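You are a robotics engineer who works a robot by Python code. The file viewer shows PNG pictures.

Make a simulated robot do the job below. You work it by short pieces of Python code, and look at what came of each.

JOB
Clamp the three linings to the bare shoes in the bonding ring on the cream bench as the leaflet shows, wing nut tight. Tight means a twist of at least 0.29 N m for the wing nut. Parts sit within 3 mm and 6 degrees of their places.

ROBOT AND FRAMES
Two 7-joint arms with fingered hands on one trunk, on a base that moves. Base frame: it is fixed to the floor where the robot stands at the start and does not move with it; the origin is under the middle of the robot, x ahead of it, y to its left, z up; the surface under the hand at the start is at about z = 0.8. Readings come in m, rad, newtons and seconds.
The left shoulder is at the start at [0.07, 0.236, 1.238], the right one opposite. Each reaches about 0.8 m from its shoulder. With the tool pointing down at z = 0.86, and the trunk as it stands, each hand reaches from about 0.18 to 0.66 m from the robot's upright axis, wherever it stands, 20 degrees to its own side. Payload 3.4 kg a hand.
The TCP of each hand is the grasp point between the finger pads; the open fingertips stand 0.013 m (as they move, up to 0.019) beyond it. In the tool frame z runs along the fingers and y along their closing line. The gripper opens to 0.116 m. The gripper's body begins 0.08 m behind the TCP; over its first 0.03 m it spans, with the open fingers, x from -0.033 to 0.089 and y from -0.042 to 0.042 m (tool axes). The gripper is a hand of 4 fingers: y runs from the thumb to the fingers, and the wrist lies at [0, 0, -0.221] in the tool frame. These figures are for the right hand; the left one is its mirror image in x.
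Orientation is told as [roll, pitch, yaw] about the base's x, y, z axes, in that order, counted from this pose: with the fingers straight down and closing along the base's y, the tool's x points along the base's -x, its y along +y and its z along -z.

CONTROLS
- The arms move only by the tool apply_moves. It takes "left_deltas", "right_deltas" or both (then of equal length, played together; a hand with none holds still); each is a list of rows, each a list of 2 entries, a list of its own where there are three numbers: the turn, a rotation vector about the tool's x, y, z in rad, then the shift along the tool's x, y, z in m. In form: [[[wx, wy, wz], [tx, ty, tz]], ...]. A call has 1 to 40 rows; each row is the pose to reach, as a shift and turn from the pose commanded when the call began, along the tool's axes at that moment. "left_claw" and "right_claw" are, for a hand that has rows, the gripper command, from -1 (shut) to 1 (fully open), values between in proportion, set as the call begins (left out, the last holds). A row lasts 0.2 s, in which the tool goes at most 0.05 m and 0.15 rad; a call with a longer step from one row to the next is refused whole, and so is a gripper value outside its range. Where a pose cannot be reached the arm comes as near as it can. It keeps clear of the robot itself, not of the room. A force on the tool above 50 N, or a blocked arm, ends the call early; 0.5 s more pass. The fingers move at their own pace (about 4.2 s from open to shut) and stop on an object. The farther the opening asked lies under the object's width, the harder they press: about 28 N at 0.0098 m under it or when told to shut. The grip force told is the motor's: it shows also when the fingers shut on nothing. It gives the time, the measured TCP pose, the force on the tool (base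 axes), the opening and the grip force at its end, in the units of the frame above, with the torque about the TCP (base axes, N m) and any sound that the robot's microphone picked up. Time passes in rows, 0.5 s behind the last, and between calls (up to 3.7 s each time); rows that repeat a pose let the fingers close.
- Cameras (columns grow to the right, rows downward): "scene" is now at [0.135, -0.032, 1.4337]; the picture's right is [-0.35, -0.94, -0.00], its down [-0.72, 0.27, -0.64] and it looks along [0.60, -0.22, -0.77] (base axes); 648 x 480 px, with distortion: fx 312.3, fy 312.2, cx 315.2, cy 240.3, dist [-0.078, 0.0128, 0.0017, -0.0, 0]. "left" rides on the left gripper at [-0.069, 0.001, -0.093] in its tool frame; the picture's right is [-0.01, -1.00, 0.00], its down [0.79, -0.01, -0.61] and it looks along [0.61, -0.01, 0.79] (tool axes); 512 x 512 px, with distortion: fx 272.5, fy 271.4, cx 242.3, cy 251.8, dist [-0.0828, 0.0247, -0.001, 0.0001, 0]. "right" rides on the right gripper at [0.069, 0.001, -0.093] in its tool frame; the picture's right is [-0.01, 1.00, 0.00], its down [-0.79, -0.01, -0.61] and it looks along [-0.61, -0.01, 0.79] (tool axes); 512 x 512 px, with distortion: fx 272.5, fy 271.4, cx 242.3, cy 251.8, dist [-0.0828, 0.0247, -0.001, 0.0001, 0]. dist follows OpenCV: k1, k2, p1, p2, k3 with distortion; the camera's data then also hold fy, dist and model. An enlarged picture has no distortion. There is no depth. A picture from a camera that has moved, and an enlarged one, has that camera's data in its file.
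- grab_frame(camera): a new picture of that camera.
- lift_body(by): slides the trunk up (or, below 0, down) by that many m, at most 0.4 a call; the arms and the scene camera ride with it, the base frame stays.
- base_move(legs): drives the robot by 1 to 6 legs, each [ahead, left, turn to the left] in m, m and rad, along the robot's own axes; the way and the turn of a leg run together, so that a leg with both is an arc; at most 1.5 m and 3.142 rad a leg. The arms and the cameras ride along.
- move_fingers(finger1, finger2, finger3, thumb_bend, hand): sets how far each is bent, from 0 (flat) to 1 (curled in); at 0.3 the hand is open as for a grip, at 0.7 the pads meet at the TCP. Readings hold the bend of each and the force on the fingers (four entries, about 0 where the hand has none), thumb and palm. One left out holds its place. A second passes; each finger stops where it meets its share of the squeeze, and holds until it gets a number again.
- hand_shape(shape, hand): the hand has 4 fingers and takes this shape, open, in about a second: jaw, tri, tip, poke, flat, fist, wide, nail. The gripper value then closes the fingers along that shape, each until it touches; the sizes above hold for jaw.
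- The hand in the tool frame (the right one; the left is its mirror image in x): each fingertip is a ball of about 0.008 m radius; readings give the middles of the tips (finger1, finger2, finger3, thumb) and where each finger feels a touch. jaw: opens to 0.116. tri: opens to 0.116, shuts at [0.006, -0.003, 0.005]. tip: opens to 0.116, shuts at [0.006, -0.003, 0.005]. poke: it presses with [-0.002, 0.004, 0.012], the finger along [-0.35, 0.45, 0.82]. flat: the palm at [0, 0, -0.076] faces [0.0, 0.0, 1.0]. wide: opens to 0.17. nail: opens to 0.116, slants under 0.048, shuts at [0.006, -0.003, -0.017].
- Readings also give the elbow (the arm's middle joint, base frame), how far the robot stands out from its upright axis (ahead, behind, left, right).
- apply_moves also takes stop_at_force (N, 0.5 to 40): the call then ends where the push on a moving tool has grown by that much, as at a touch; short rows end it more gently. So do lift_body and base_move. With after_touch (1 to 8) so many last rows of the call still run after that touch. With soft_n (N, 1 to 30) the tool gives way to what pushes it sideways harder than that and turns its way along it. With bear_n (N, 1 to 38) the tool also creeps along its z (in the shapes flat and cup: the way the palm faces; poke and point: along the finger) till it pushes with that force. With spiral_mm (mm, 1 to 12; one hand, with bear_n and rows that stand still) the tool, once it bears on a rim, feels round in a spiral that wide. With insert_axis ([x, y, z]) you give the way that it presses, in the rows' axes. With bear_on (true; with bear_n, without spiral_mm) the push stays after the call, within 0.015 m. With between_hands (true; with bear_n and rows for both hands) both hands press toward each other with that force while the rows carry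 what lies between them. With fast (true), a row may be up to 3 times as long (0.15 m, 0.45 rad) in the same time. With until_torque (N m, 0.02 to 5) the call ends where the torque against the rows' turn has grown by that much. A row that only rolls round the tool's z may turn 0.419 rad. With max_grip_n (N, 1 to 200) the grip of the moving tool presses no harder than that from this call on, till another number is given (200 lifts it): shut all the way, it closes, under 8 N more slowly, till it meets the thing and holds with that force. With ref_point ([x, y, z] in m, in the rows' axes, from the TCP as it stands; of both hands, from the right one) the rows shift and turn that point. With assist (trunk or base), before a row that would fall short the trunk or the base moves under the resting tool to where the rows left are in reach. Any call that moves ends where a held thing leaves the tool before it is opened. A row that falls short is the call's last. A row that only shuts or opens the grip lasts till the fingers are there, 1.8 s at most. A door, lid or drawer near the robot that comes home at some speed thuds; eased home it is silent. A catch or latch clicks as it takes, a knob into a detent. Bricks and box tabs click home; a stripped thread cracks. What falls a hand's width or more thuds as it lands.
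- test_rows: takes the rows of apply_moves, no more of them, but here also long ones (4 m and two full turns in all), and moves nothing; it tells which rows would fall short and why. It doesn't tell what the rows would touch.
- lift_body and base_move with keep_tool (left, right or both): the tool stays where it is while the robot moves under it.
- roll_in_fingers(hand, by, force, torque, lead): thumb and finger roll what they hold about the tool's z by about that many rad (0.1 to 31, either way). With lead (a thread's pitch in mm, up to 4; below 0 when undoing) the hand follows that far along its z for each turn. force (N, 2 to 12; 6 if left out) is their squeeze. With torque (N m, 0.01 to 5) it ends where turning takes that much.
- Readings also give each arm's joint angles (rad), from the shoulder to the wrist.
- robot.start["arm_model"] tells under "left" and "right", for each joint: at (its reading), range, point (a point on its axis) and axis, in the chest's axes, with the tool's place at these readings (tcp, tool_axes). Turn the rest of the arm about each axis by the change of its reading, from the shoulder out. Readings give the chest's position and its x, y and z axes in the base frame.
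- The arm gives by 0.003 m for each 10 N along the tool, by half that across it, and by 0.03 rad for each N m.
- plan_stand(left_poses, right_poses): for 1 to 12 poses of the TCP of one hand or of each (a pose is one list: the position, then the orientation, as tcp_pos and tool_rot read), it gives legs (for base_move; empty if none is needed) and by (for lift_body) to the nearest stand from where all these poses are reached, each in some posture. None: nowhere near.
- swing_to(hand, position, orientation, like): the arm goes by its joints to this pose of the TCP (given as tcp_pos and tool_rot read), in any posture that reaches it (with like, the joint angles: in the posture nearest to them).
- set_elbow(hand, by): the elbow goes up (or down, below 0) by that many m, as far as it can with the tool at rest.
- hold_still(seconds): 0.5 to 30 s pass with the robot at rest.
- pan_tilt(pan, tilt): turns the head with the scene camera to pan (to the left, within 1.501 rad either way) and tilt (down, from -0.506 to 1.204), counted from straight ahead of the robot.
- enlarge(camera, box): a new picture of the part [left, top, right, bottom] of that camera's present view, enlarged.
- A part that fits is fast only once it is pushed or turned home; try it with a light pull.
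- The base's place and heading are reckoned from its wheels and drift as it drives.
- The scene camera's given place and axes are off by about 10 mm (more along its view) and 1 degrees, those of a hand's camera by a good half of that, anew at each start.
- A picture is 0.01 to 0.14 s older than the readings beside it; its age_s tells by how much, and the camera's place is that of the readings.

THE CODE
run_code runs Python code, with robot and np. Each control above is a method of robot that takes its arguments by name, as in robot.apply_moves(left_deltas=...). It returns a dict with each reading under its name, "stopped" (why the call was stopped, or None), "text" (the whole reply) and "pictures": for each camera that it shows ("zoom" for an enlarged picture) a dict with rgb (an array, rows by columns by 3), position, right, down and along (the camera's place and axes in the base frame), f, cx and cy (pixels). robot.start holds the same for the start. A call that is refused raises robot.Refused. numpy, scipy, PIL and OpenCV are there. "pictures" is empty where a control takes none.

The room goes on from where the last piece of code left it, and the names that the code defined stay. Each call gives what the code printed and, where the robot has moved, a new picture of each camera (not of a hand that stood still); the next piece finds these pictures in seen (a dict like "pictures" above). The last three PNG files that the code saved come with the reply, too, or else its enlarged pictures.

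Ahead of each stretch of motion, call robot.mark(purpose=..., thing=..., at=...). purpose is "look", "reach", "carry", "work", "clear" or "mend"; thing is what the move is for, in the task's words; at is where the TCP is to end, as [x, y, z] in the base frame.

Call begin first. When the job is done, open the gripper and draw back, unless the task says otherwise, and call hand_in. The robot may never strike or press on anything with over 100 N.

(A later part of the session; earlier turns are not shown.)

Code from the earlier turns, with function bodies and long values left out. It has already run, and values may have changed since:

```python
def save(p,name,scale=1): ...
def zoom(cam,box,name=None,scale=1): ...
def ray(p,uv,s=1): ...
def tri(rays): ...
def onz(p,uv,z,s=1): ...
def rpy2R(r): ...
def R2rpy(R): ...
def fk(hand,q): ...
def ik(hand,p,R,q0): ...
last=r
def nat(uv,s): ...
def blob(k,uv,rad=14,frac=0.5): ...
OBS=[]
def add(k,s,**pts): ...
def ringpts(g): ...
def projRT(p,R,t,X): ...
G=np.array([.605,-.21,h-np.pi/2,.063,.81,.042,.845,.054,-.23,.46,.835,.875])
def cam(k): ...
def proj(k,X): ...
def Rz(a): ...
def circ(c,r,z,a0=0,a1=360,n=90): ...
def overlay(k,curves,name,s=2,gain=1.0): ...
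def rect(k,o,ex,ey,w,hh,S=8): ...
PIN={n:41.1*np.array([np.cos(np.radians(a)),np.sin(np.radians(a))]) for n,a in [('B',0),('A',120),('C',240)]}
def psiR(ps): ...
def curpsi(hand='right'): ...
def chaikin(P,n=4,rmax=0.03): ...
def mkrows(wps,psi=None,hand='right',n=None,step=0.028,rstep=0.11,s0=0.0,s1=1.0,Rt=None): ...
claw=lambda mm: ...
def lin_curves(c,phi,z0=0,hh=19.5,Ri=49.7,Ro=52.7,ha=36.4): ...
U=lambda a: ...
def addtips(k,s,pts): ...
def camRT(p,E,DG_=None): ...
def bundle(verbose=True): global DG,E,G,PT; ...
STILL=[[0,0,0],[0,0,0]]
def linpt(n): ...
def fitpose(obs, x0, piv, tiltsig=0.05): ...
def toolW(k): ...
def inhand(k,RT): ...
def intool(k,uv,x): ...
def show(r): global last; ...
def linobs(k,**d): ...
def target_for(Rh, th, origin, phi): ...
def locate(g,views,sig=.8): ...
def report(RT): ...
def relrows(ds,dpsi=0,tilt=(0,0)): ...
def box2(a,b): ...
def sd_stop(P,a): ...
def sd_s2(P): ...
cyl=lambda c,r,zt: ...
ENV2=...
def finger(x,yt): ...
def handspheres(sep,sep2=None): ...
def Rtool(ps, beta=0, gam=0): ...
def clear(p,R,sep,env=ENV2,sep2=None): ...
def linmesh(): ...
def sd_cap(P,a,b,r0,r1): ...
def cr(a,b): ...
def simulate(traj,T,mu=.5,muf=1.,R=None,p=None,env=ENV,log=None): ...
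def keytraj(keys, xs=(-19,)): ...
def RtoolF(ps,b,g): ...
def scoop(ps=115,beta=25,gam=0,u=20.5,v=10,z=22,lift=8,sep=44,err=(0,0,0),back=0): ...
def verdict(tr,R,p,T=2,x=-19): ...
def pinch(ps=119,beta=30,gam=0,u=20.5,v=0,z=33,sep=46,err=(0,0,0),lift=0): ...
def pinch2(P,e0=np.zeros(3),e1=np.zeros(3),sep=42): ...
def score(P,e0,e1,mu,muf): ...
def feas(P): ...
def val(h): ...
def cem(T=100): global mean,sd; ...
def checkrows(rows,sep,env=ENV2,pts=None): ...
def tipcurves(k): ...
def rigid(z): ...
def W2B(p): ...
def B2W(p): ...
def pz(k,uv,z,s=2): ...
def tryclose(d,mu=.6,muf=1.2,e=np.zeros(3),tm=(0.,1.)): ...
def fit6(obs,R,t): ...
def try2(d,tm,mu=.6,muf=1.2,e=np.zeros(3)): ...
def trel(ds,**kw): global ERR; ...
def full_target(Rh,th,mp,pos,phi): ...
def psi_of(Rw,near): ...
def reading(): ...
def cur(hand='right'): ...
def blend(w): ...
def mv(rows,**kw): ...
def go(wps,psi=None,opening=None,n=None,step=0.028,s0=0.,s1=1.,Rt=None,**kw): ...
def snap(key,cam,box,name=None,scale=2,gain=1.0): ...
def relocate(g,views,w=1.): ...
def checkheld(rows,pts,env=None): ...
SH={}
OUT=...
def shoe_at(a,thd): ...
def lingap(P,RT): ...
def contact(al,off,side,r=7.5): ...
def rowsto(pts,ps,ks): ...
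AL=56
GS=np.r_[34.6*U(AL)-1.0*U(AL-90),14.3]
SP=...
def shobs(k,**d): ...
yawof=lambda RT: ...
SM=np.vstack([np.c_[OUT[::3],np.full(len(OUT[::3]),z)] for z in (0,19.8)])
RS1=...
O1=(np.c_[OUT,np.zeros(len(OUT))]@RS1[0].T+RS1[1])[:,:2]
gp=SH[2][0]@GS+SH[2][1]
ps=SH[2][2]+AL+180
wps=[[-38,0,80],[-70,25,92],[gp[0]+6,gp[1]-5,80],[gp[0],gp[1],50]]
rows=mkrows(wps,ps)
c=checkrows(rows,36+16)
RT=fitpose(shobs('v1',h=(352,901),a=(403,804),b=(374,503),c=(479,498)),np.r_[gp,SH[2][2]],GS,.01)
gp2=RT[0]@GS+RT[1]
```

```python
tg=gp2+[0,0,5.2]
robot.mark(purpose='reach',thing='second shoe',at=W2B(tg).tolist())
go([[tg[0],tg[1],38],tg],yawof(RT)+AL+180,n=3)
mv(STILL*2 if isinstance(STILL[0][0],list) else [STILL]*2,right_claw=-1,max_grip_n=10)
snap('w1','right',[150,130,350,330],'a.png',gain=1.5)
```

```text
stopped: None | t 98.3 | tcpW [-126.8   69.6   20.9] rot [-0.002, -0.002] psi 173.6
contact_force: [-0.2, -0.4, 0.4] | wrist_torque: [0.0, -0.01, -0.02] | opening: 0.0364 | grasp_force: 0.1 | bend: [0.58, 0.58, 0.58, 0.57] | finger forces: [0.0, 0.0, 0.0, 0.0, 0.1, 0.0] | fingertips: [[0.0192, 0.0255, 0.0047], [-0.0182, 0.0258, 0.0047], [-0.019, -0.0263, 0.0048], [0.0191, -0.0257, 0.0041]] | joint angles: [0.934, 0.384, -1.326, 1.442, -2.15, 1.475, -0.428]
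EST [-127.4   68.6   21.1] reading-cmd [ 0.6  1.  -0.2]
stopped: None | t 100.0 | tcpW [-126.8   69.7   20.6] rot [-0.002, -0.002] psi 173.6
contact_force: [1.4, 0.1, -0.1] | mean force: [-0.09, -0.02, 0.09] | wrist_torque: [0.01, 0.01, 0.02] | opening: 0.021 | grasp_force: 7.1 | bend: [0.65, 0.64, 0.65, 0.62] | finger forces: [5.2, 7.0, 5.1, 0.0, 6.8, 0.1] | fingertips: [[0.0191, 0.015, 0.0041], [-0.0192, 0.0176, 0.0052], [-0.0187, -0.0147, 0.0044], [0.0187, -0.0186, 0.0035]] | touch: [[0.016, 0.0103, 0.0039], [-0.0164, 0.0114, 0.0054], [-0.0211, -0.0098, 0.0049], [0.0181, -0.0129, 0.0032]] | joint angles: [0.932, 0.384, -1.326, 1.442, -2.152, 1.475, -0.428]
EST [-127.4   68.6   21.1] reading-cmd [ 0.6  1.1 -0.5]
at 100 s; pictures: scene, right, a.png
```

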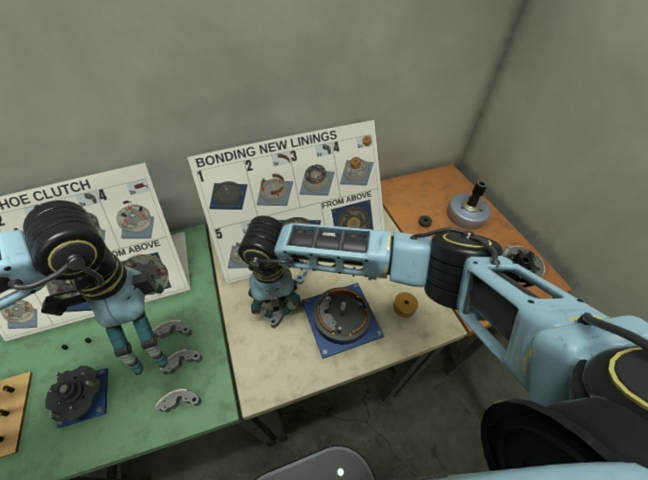

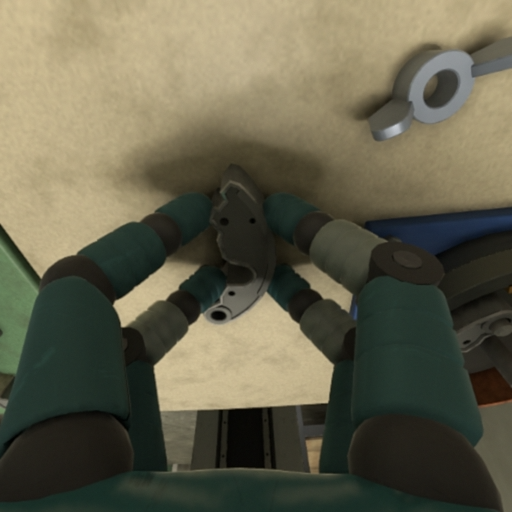

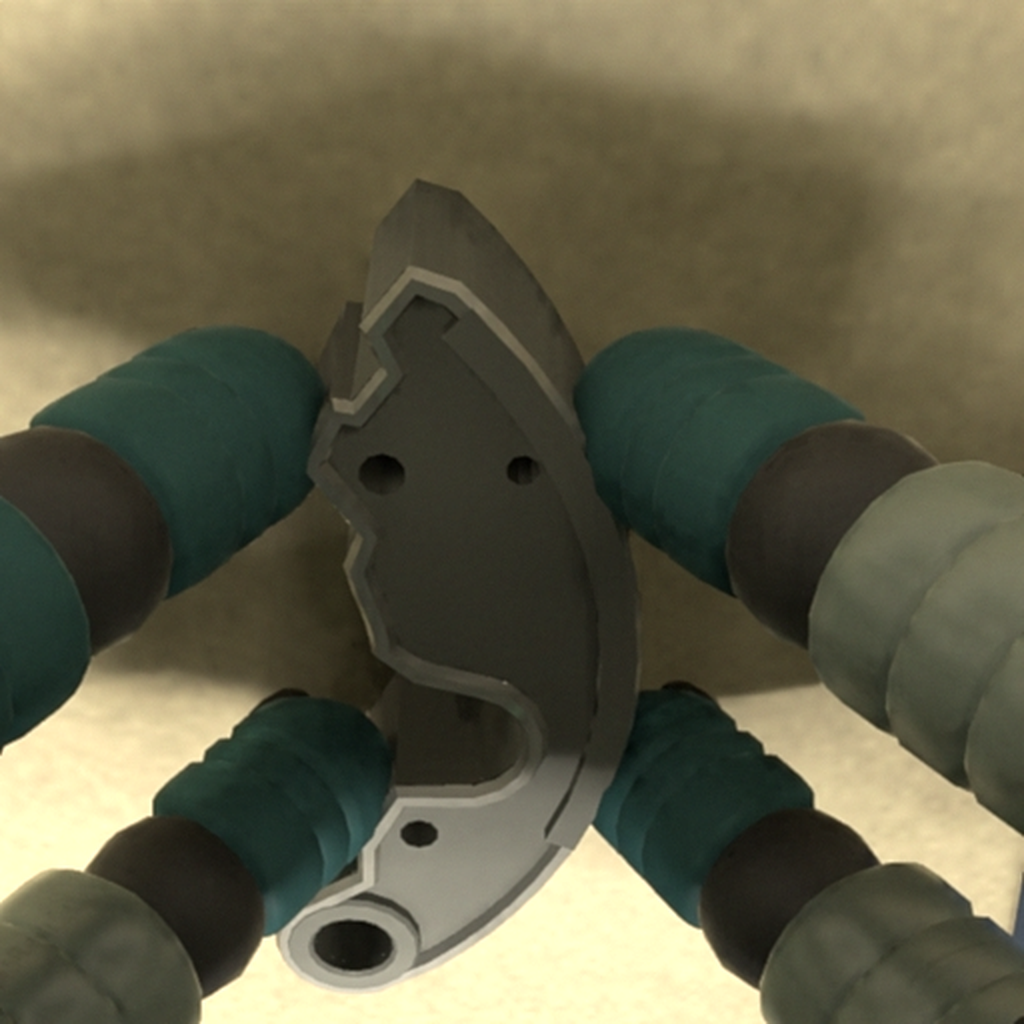

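```python
RT=fitpose(shobs('w1',h=(353,945),a=(419,834),b=(382,474),c=(523,470)),np.r_[gp,SH[2][2]],GS,.02)
Rh,th=inhand('w1',RT);print(Rh.round(3),th)
p,ps=target_for(Rh,Rh@[41.1,0,0]+th,np.r_[PIN['C'],52],241.3);ps%=360;print(p,ps)
E3={k:f for k,f in ENV2.items() if k!='shoe2'}
E3['ringtop']=lambda C:np.maximum(np.hypot(C[:,0],C[:,1])-53,C[:,2]-42.2)
c0=B2W(cur()[0])
wps=[c0+[0,-2,45],[-85,10,92],[-5,-48,94],p+[0,-1,12],p]
rows=mkrows(wps,ps,s0=.12,s1=.9);print(len(rows),checkrows(rows,34,E3),checkheld(rows,SM@Rh.T+th,E3))
```

```text
fit piv [-128.    66.2   16. ] yaw -63.4 tilt deg [-0.3  0.1] rms px 0.1 origin [-162.5   69.6    1.7]
[[-0.837  0.546  0.006]
 [ 0.546  0.837  0.002]
 [-0.004  0.005 -1.   ]] [ -3.0696 -34.9242  19.3774]
[ 18.3826 -28.8801  71.2124] 118.17444994331164
10 {'stud': 7.1} {'stud': 4.6, 'pinB': 7.7, 'pinC': 7.0, 'ringtop': 9.4}
at 100 s; pictures: none, as the robot has not moved
```

```python
wps=[c0+[0,-2,45],[-90,-5,94],[-10,-60,98],p+[1,-3,14],p]
rows=mkrows(wps,ps,s0=.12,s1=.9,n=12);c1,c2=checkrows(rows,34,E3),checkheld(rows,SM@Rh.T+th,E3);print(len(rows),c1,c2)
robot.mark(purpose='carry',thing='second shoe onto its pivot pin',at=W2B(p-[0,0,14]).tolist())
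if min(list(c1.values())+[v for k,v in c2.items() if k!='table'])>5:
    mv(rows)
    snap('x1','right',[150,130,350,330],'a.png',gain=1.5)
    snap('x2','right',[0,0,400,400],'b.png',gain=1.5)
    snap('x3','scene',[308,292,378,356],'c.png',gain=1.3)
```

```text
12 {'stud': 7.1} {'table': 10.5, 'pinB': 7.7, 'pinC': 7.0, 'ringtop': 9.4}
stopped: None | t 103.0 | tcpW [ 20.7 -28.4  69.5] rot [0.005, 0.0] psi 118.2
contact_force: [0.0, 0.5, -1.1] | wrist_torque: [0.0, -0.01, 0.0] | opening: 0.0199 | grasp_force: 9.9 | bend: [0.65, 0.64, 0.66, 0.62] | finger forces: [7.8, 10.4, 7.0, 0.0, 10.7, 0.1] | fingertips: [[0.0191, 0.015, 0.0041], [-0.0192, 0.0176, 0.0052], [-0.0187, -0.0147, 0.0044], [0.0185, -0.0189, 0.0041]] | touch: [[0.0164, 0.0103, 0.0042], [-0.0163, 0.0126, 0.0055], [-0.0214, -0.0096, 0.004], [0.0181, -0.0136, 0.0043]] | joint angles: [0.675, 1.026, -1.094, 2.129, -2.101, 1.527, 0.534]
EST [ 19.1 -28.7  70.7] reading-cmd [ 2.3  0.4 -1.7]
at 103 s; pictures: scene, right, a.png, b.png, c.png
```

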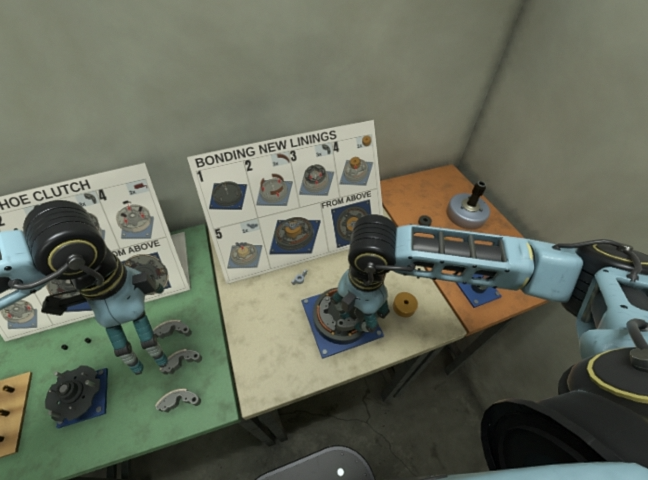

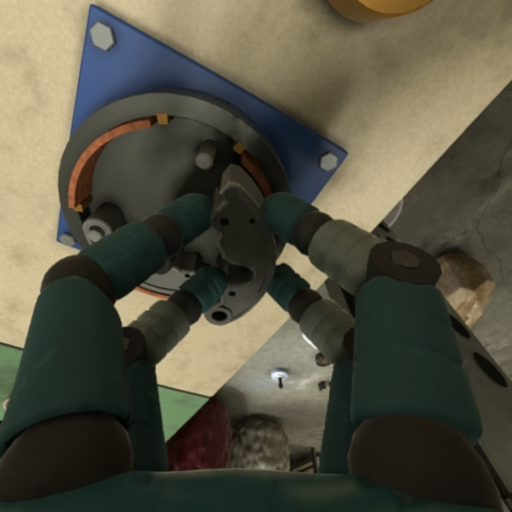

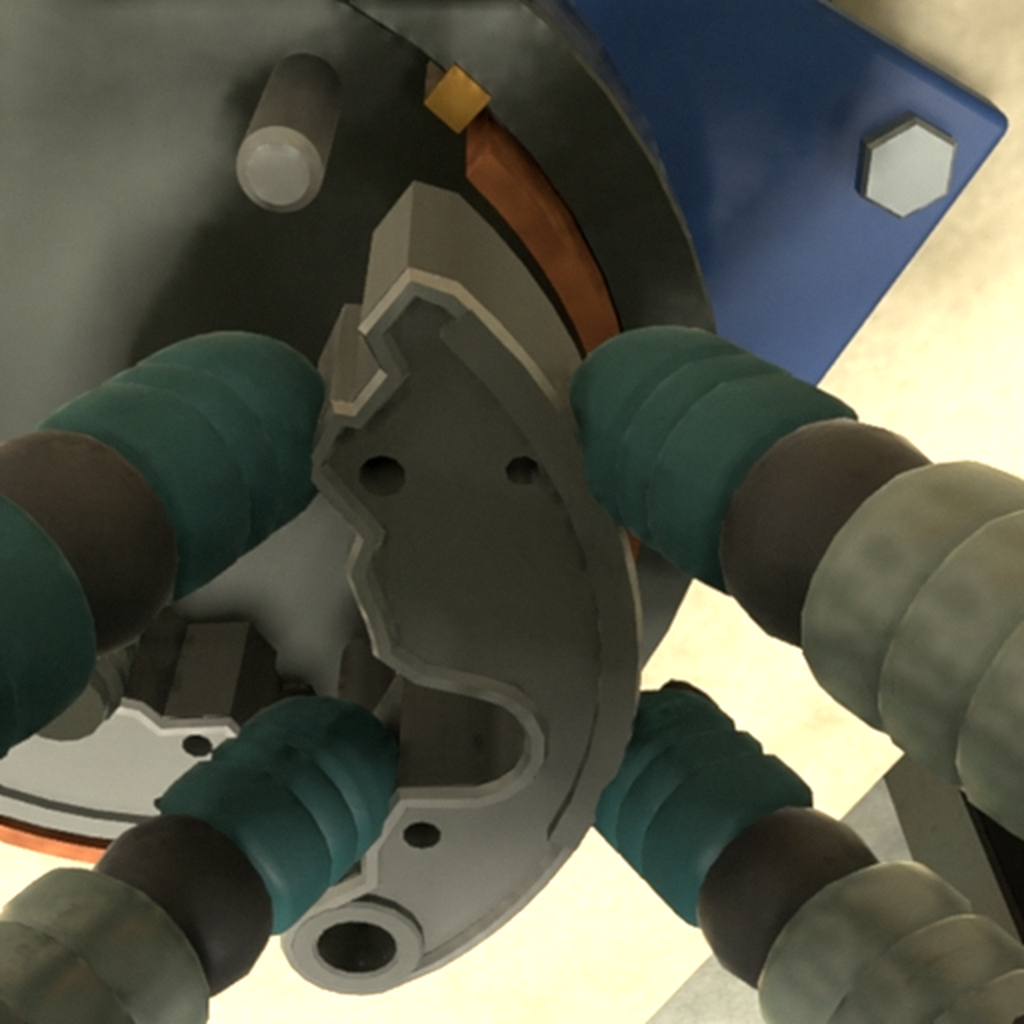

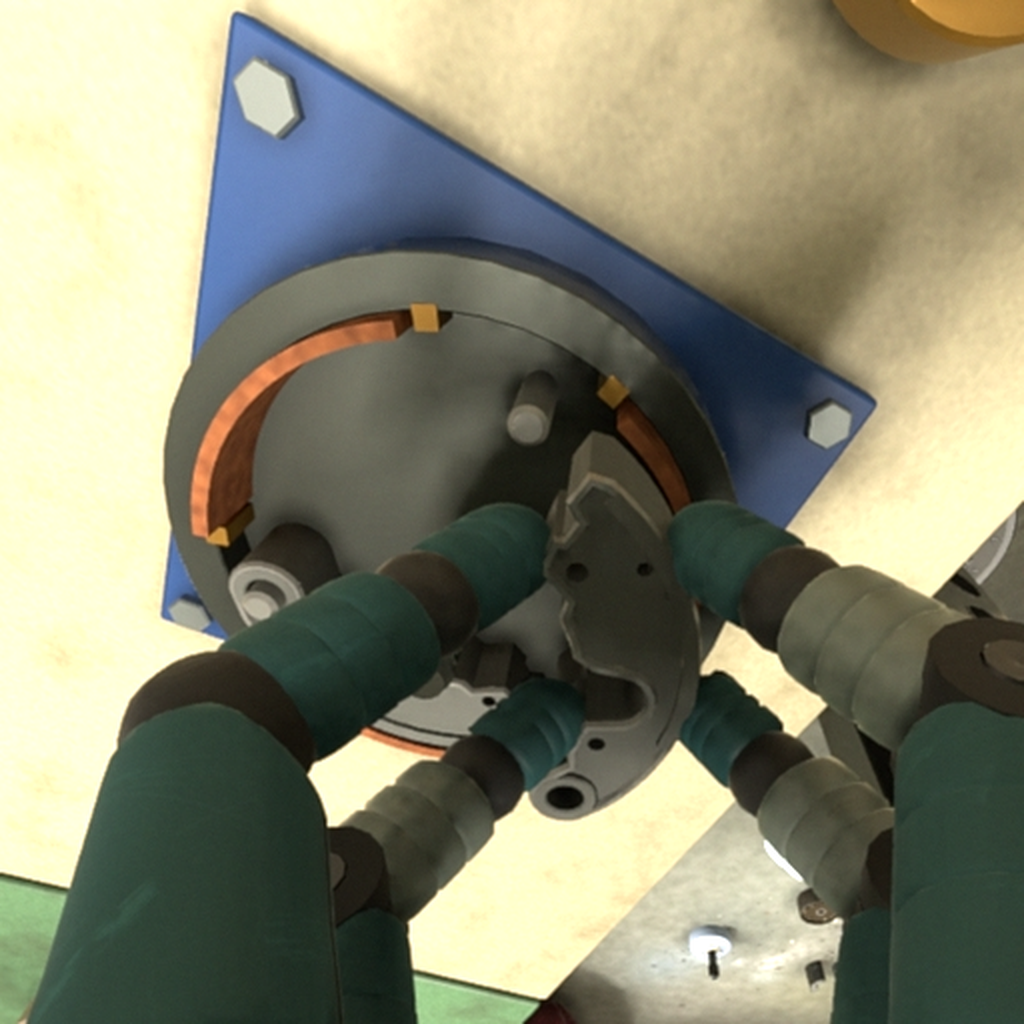

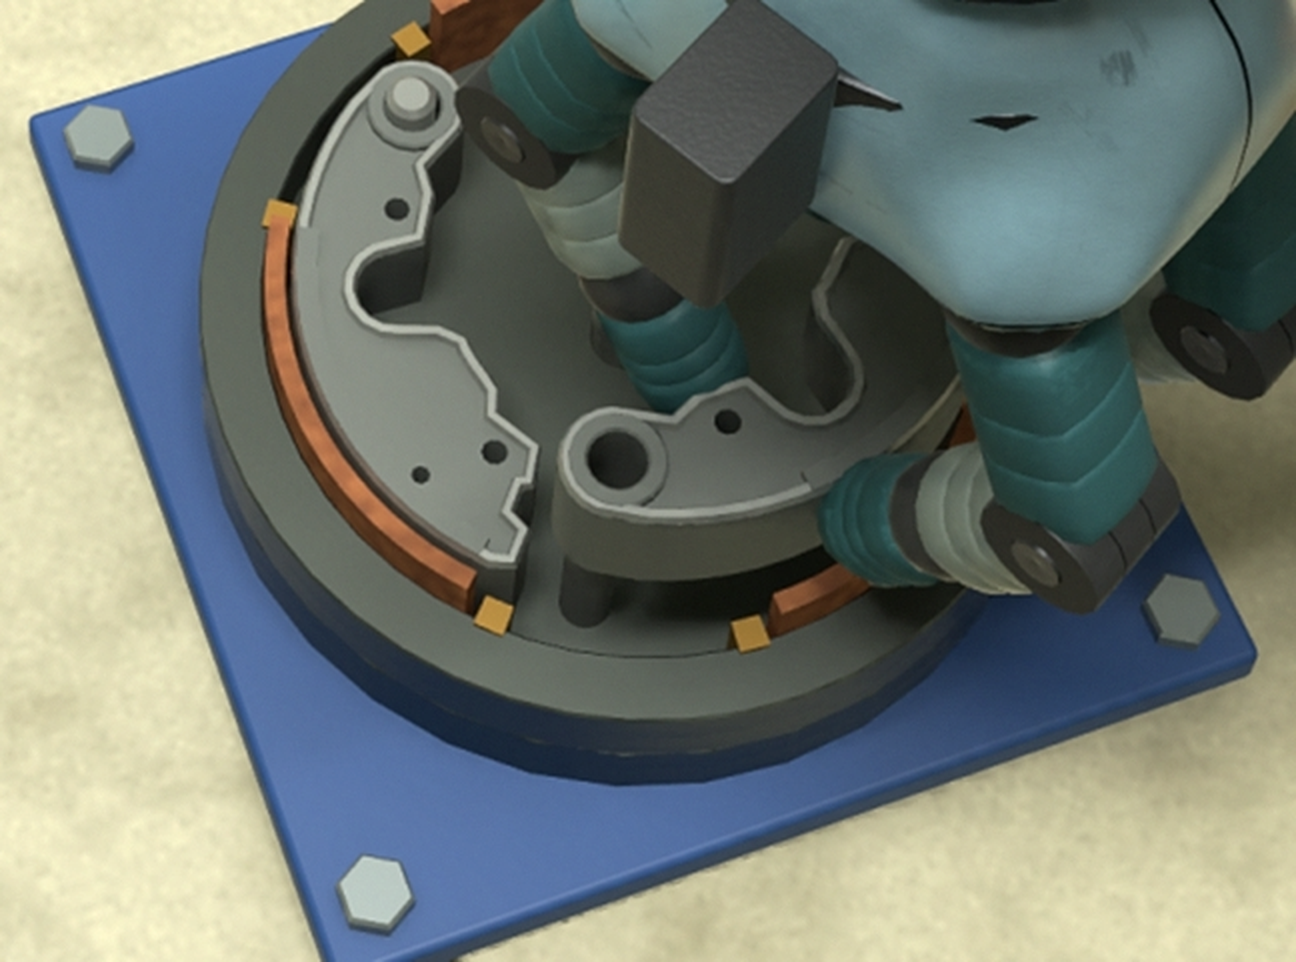

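```python
add('x2',2,bBR=(266,97),bFR=(830,425),s2=(425,318),s1=(613,392),pB=(527,426),pA=(257,607))
add('x1',2,pB=(277,175),s1=(457,99),bFR=(910,167))
relocate('x',['x2','x1'])
add('x3',2,bBL=(98,135),bFL=(376,891),bFR=(1182,609),pA=(410,97),s3=(411,39),s4=(279,213),s5=(493,616),s6=(750,634))
locate('xs',['x3'],.5)
o=shobs('x1',h=(356,947),a=(422,835),b=(383,475),c=(522,470))
RT=fitpose(o,[-20,-35,52,241],[41.1,0,0],.02)
RT=fitpose(o+shobs('x3',h=(618,461),a=(728,421)),[-20,-35,52,241],[41.1,0,0],.02)
snap('x4','left',[170,318,280,428],'b.png',gain=1.5)
```

```text
x [ 1.4  1.1 -1.3 -0.9 -0.6 -0.9] res [-0.4 -0.3  0.2 -0.4 -0.1  0.1 -0.3  0.9  0.3  0.4  0.9  0.4  0.3 -1.6 -0.5  0.6  0.1  0.6]
EST [ 20.  -29.4  69.8]
xs [-1.1  0.3  0.2  0.1  0.4 -0.4] res [ 0.3  0.4 -0.3  0.7 -0.5 -0.5  0.5 -1.4  0.1 -0.1  0.2  0.7 -0.1  0.  -0.2  0.1]
fit piv [-19.5 -36.7  50.4] yaw 241.6 tilt deg [-0.3  0.9] rms px 0.14 origin [ 0.1 -0.5 49.9]
fit piv [-19.1 -36.6  50.6] yaw 241.6 tilt deg [-0.3  0.6] rms px 0.37 origin [ 0.5 -0.4 50.2]
at 103 s; pictures: b.png
```

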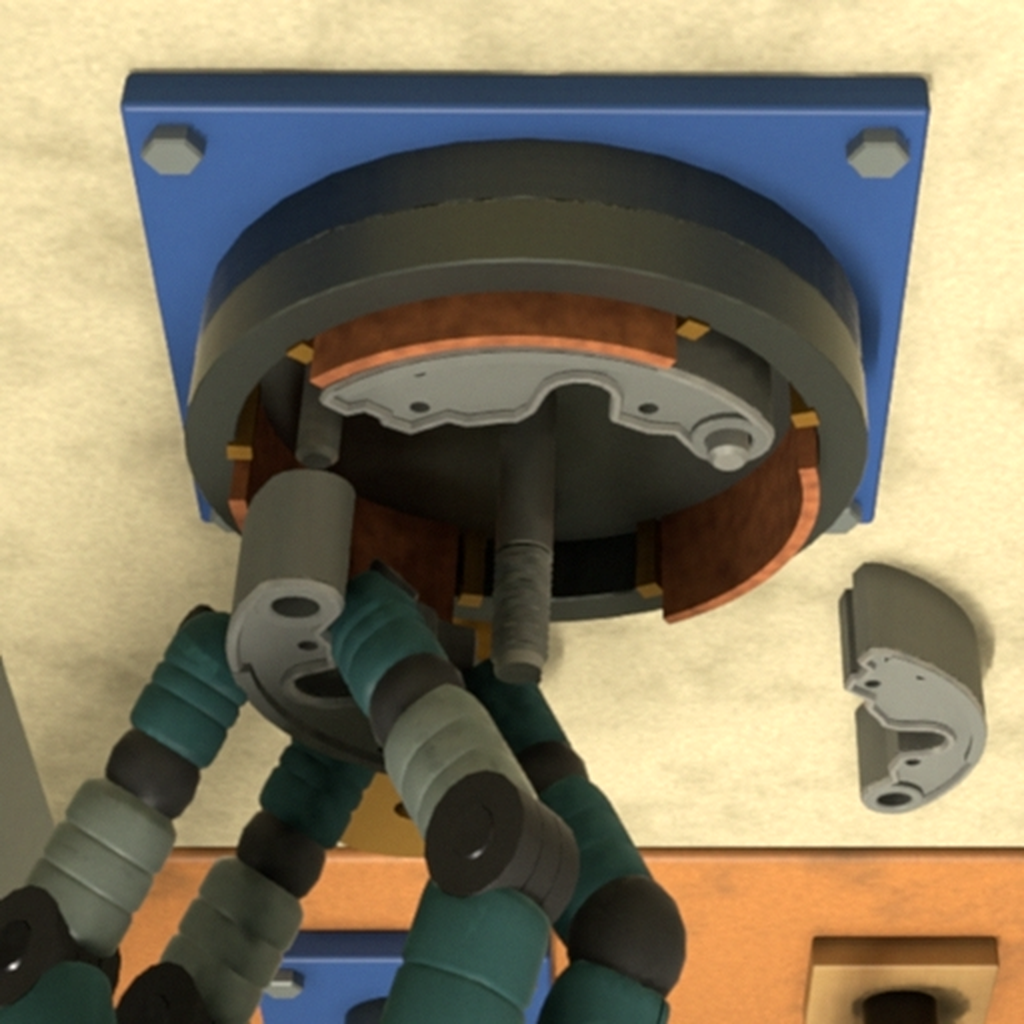

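```python
add('x4',2,bFL=(172,157),bBL=(877,161),pA=(728,461),s5=(303,354),s6=(238,454),s4=(691,329),s3=(804,421))
locate('xl',['x4'],.5)
RT=fitpose(o+shobs('x3',h=(618,461),a=(728,421))+shobs('x4',h=(295,606),a=(307,645)),[-20,-35,52,241],[41.1,0,0],.02)
ht=RT[0]@SP['h']+RT[1];print(ht,pz('x3',(618,461),ht[2]),pz('x4',(295,606),ht[2]),pz('x1',(356,947),ht[2]))
print('pin C',pz('x4',(316,459),46.1),pz('x3',(585,603),22.2))
```

```text
xl [ 1.5  1.2 -0.9 -0.9 -0.2 -0.5] res [-0.2 -0.1 -0.1  0.2  0.  -0.4  0.4  0.  -0.   0.  -0.2 -0.   0.1  0.2]
fit piv [-19.  -36.5  50.6] yaw 241.6 tilt deg [-0.2  0.5] rms px 0.36 origin [ 0.5 -0.4 50.3]
[-18.8642 -36.4394  70.4157] [-18.9367 -36.6898  70.4157] [-18.8612 -36.311   70.4157] [-18.9618 -36.4662  70.4157]
pin C [-20.7542 -35.444   46.1   ] [-20.4024 -35.6081  22.2   ]
at 103 s; pictures: none, as the robot has not moved
```

```python
d=np.array([-1.5,.95])
mv(relrows([np.r_[d*.85,-.8],np.r_[d,-2.5],np.r_[d,-4.5],np.r_[d,-7],np.r_[d,-10],np.r_[d,-12.8]]),stop_at_force=5)
print('F in W',(Rz(-G[2])@np.array(last['right_contact_force'])).round(1))
snap('x1','right',[150,130,350,330],'a.png',gain=1.5)
snap('x4','left',[170,318,280,428],'b.png',gain=1.5)
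snap('x3','scene',[308,292,378,356],'c.png',gain=1.3)
```

```text
stopped: None | t 104.6 | tcpW [ 20.3 -27.5  57.6] rot [0.003, -0.003] psi 118.3
contact_force: [0.1, 0.9, -0.9] | wrist_torque: [0.04, -0.01, 0.0] | opening: 0.02 | grasp_force: 10.6 | bend: [0.65, 0.64, 0.66, 0.62] | finger forces: [7.0, 11.8, 7.2, 0.1, 10.8, 0.1] | fingertips: [[0.0191, 0.015, 0.0041], [-0.0191, 0.0171, 0.0038], [-0.0187, -0.0147, 0.0044], [0.0185, -0.0189, 0.0041]] | touch: [[0.0163, 0.01, 0.0048], [-0.0166, 0.0121, 0.0043], [-0.0219, -0.0102, 0.0044], [0.0184, -0.0131, 0.0036]] | joint angles: [0.663, 1.011, -1.108, 2.101, -2.124, 1.504, 0.524]
EST [ 18.5 -28.5  57. ] reading-cmd [1.8 0.9 0.7]
F in W [-0.9 -0.2 -0.9]
at 105 s; pictures: scene, right, a.png, b.png, c.png
```

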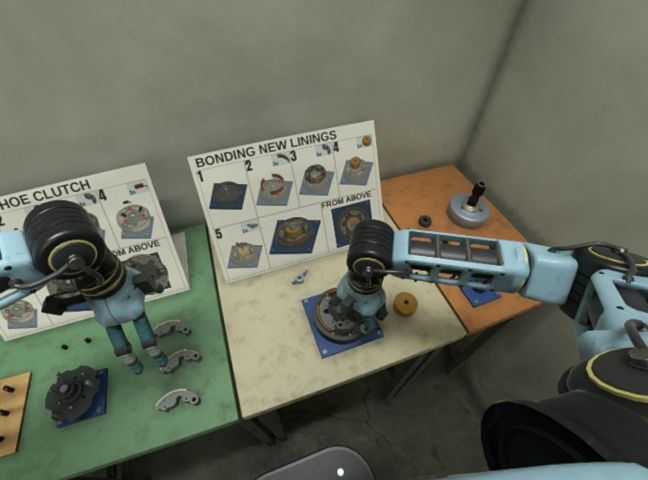

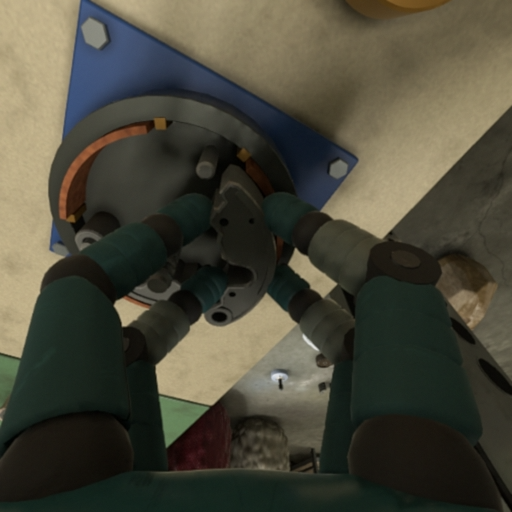

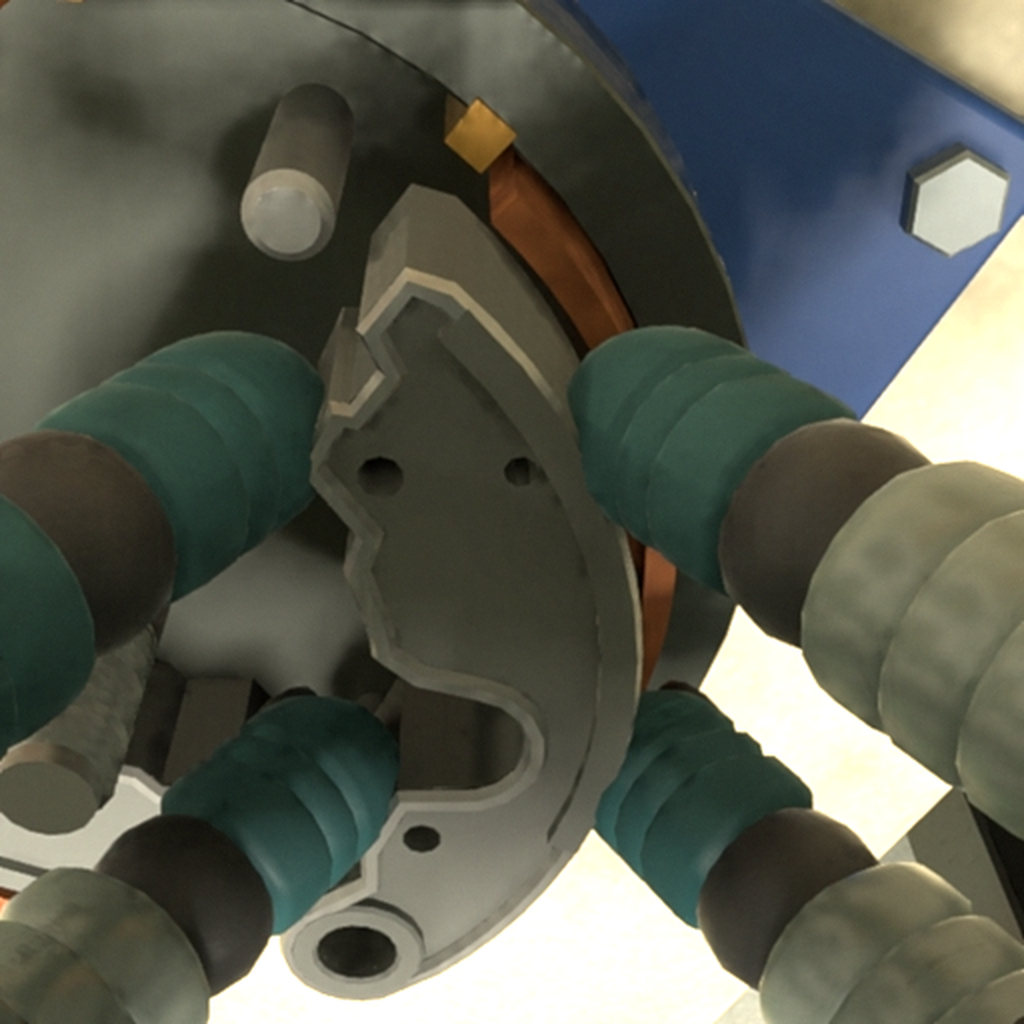

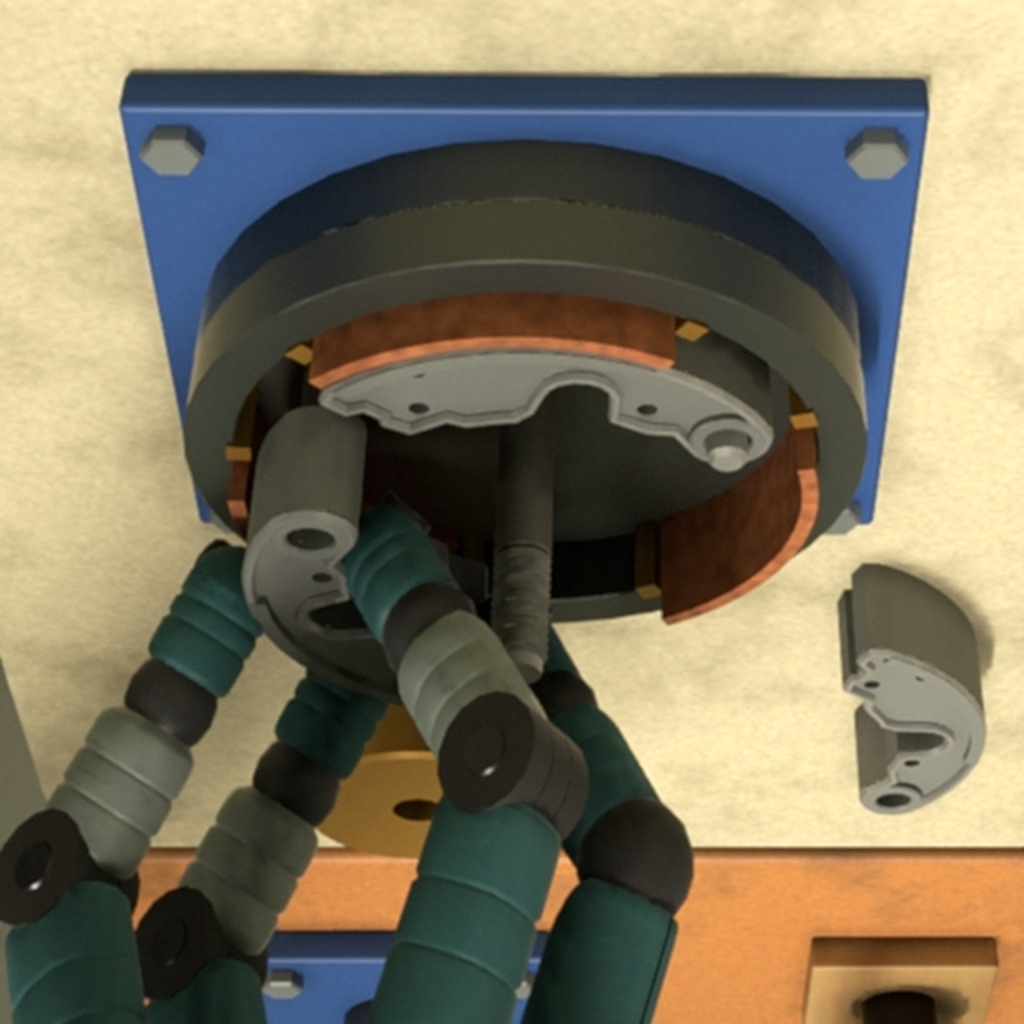

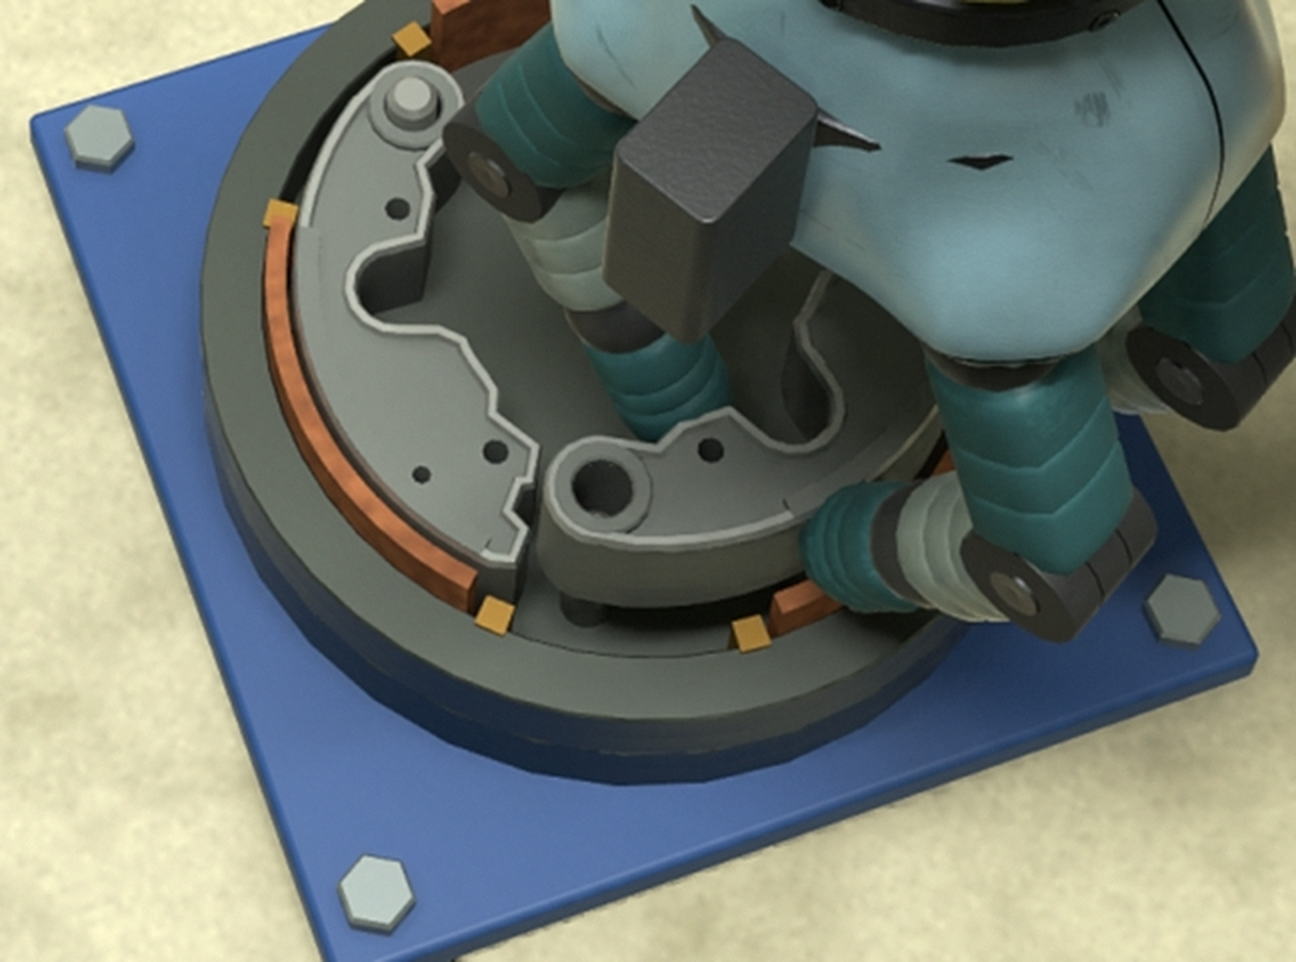

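```python
_snap2=snap
def snap(key,*a,**k):
    OBS[:]=[o_ for o_ in OBS if o_[0]!=key];return _snap2(key,*a,**k)
OBS[:]=[o_ for o_ in OBS if o_[0] not in ('x1','x3','x4')]
add('x1',2,pB=(287,220),s1=(480,135),bFR=(960,202),stud=(47,797))
relocate('x5',['x1'])
RT=fitpose(shobs('x1',h=(357,952),a=(422,838),b=(380,476),c=(520,471)),[-20,-35,38,241],[41.1,0,0],.02)
if 239.8<yawof(RT)%360<242.6:
    robot.mark(purpose='clear',thing='second shoe',at=cur()[0].tolist())
    mv(relrows([[0,0,-.5],[0,0,-.5]]),right_claw=claw(28))
    snap('y1','right',[130,90,370,330],'a.png',gain=1.5)
    snap('y2','left',[170,318,280,428],'b.png',gain=1.5)
    snap('y3','scene',[308,292,378,356],'c.png',gain=1.3)
```

```text
x5 [ 2.  -1.1 -1.4  0.6 -0.7  1.7] res [ 0.  -0.8 -0.2  0.3 -0.   0.2  0.1  0.4]
EST [ 18.9 -27.7  58.7]
fit piv [-20.4 -34.9  40.2] yaw 241.8 tilt deg [-0.4  1.1] rms px 0.22 origin [-1.   1.3 39.5]
stopped: None | t 105.9 | tcpW [ 20.4 -27.6  57.2] rot [0.003, 0.002] psi 118.1
contact_force: [0.2, 0.1, 0.4] | wrist_torque: [-0.02, 0.01, -0.02] | opening: 0.0285 | grasp_force: 0.1 | bend: [0.61, 0.61, 0.61, 0.6] | finger forces: [0.1, 0.1, 0.0, 0.0, 0.0, 0.1] | fingertips: [[0.0188, 0.0212, 0.0053], [-0.0188, 0.0215, 0.0044], [-0.0184, -0.022, 0.0041], [0.019, -0.0223, 0.003]] | joint angles: [0.661, 1.011, -1.108, 2.101, -2.128, 1.506, 0.527]
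EST [ 18.9 -27.7  58.2] reading-cmd [ 1.5  0.1 -0.9]
at 106 s; pictures: scene, right, a.png, b.png, c.png
```

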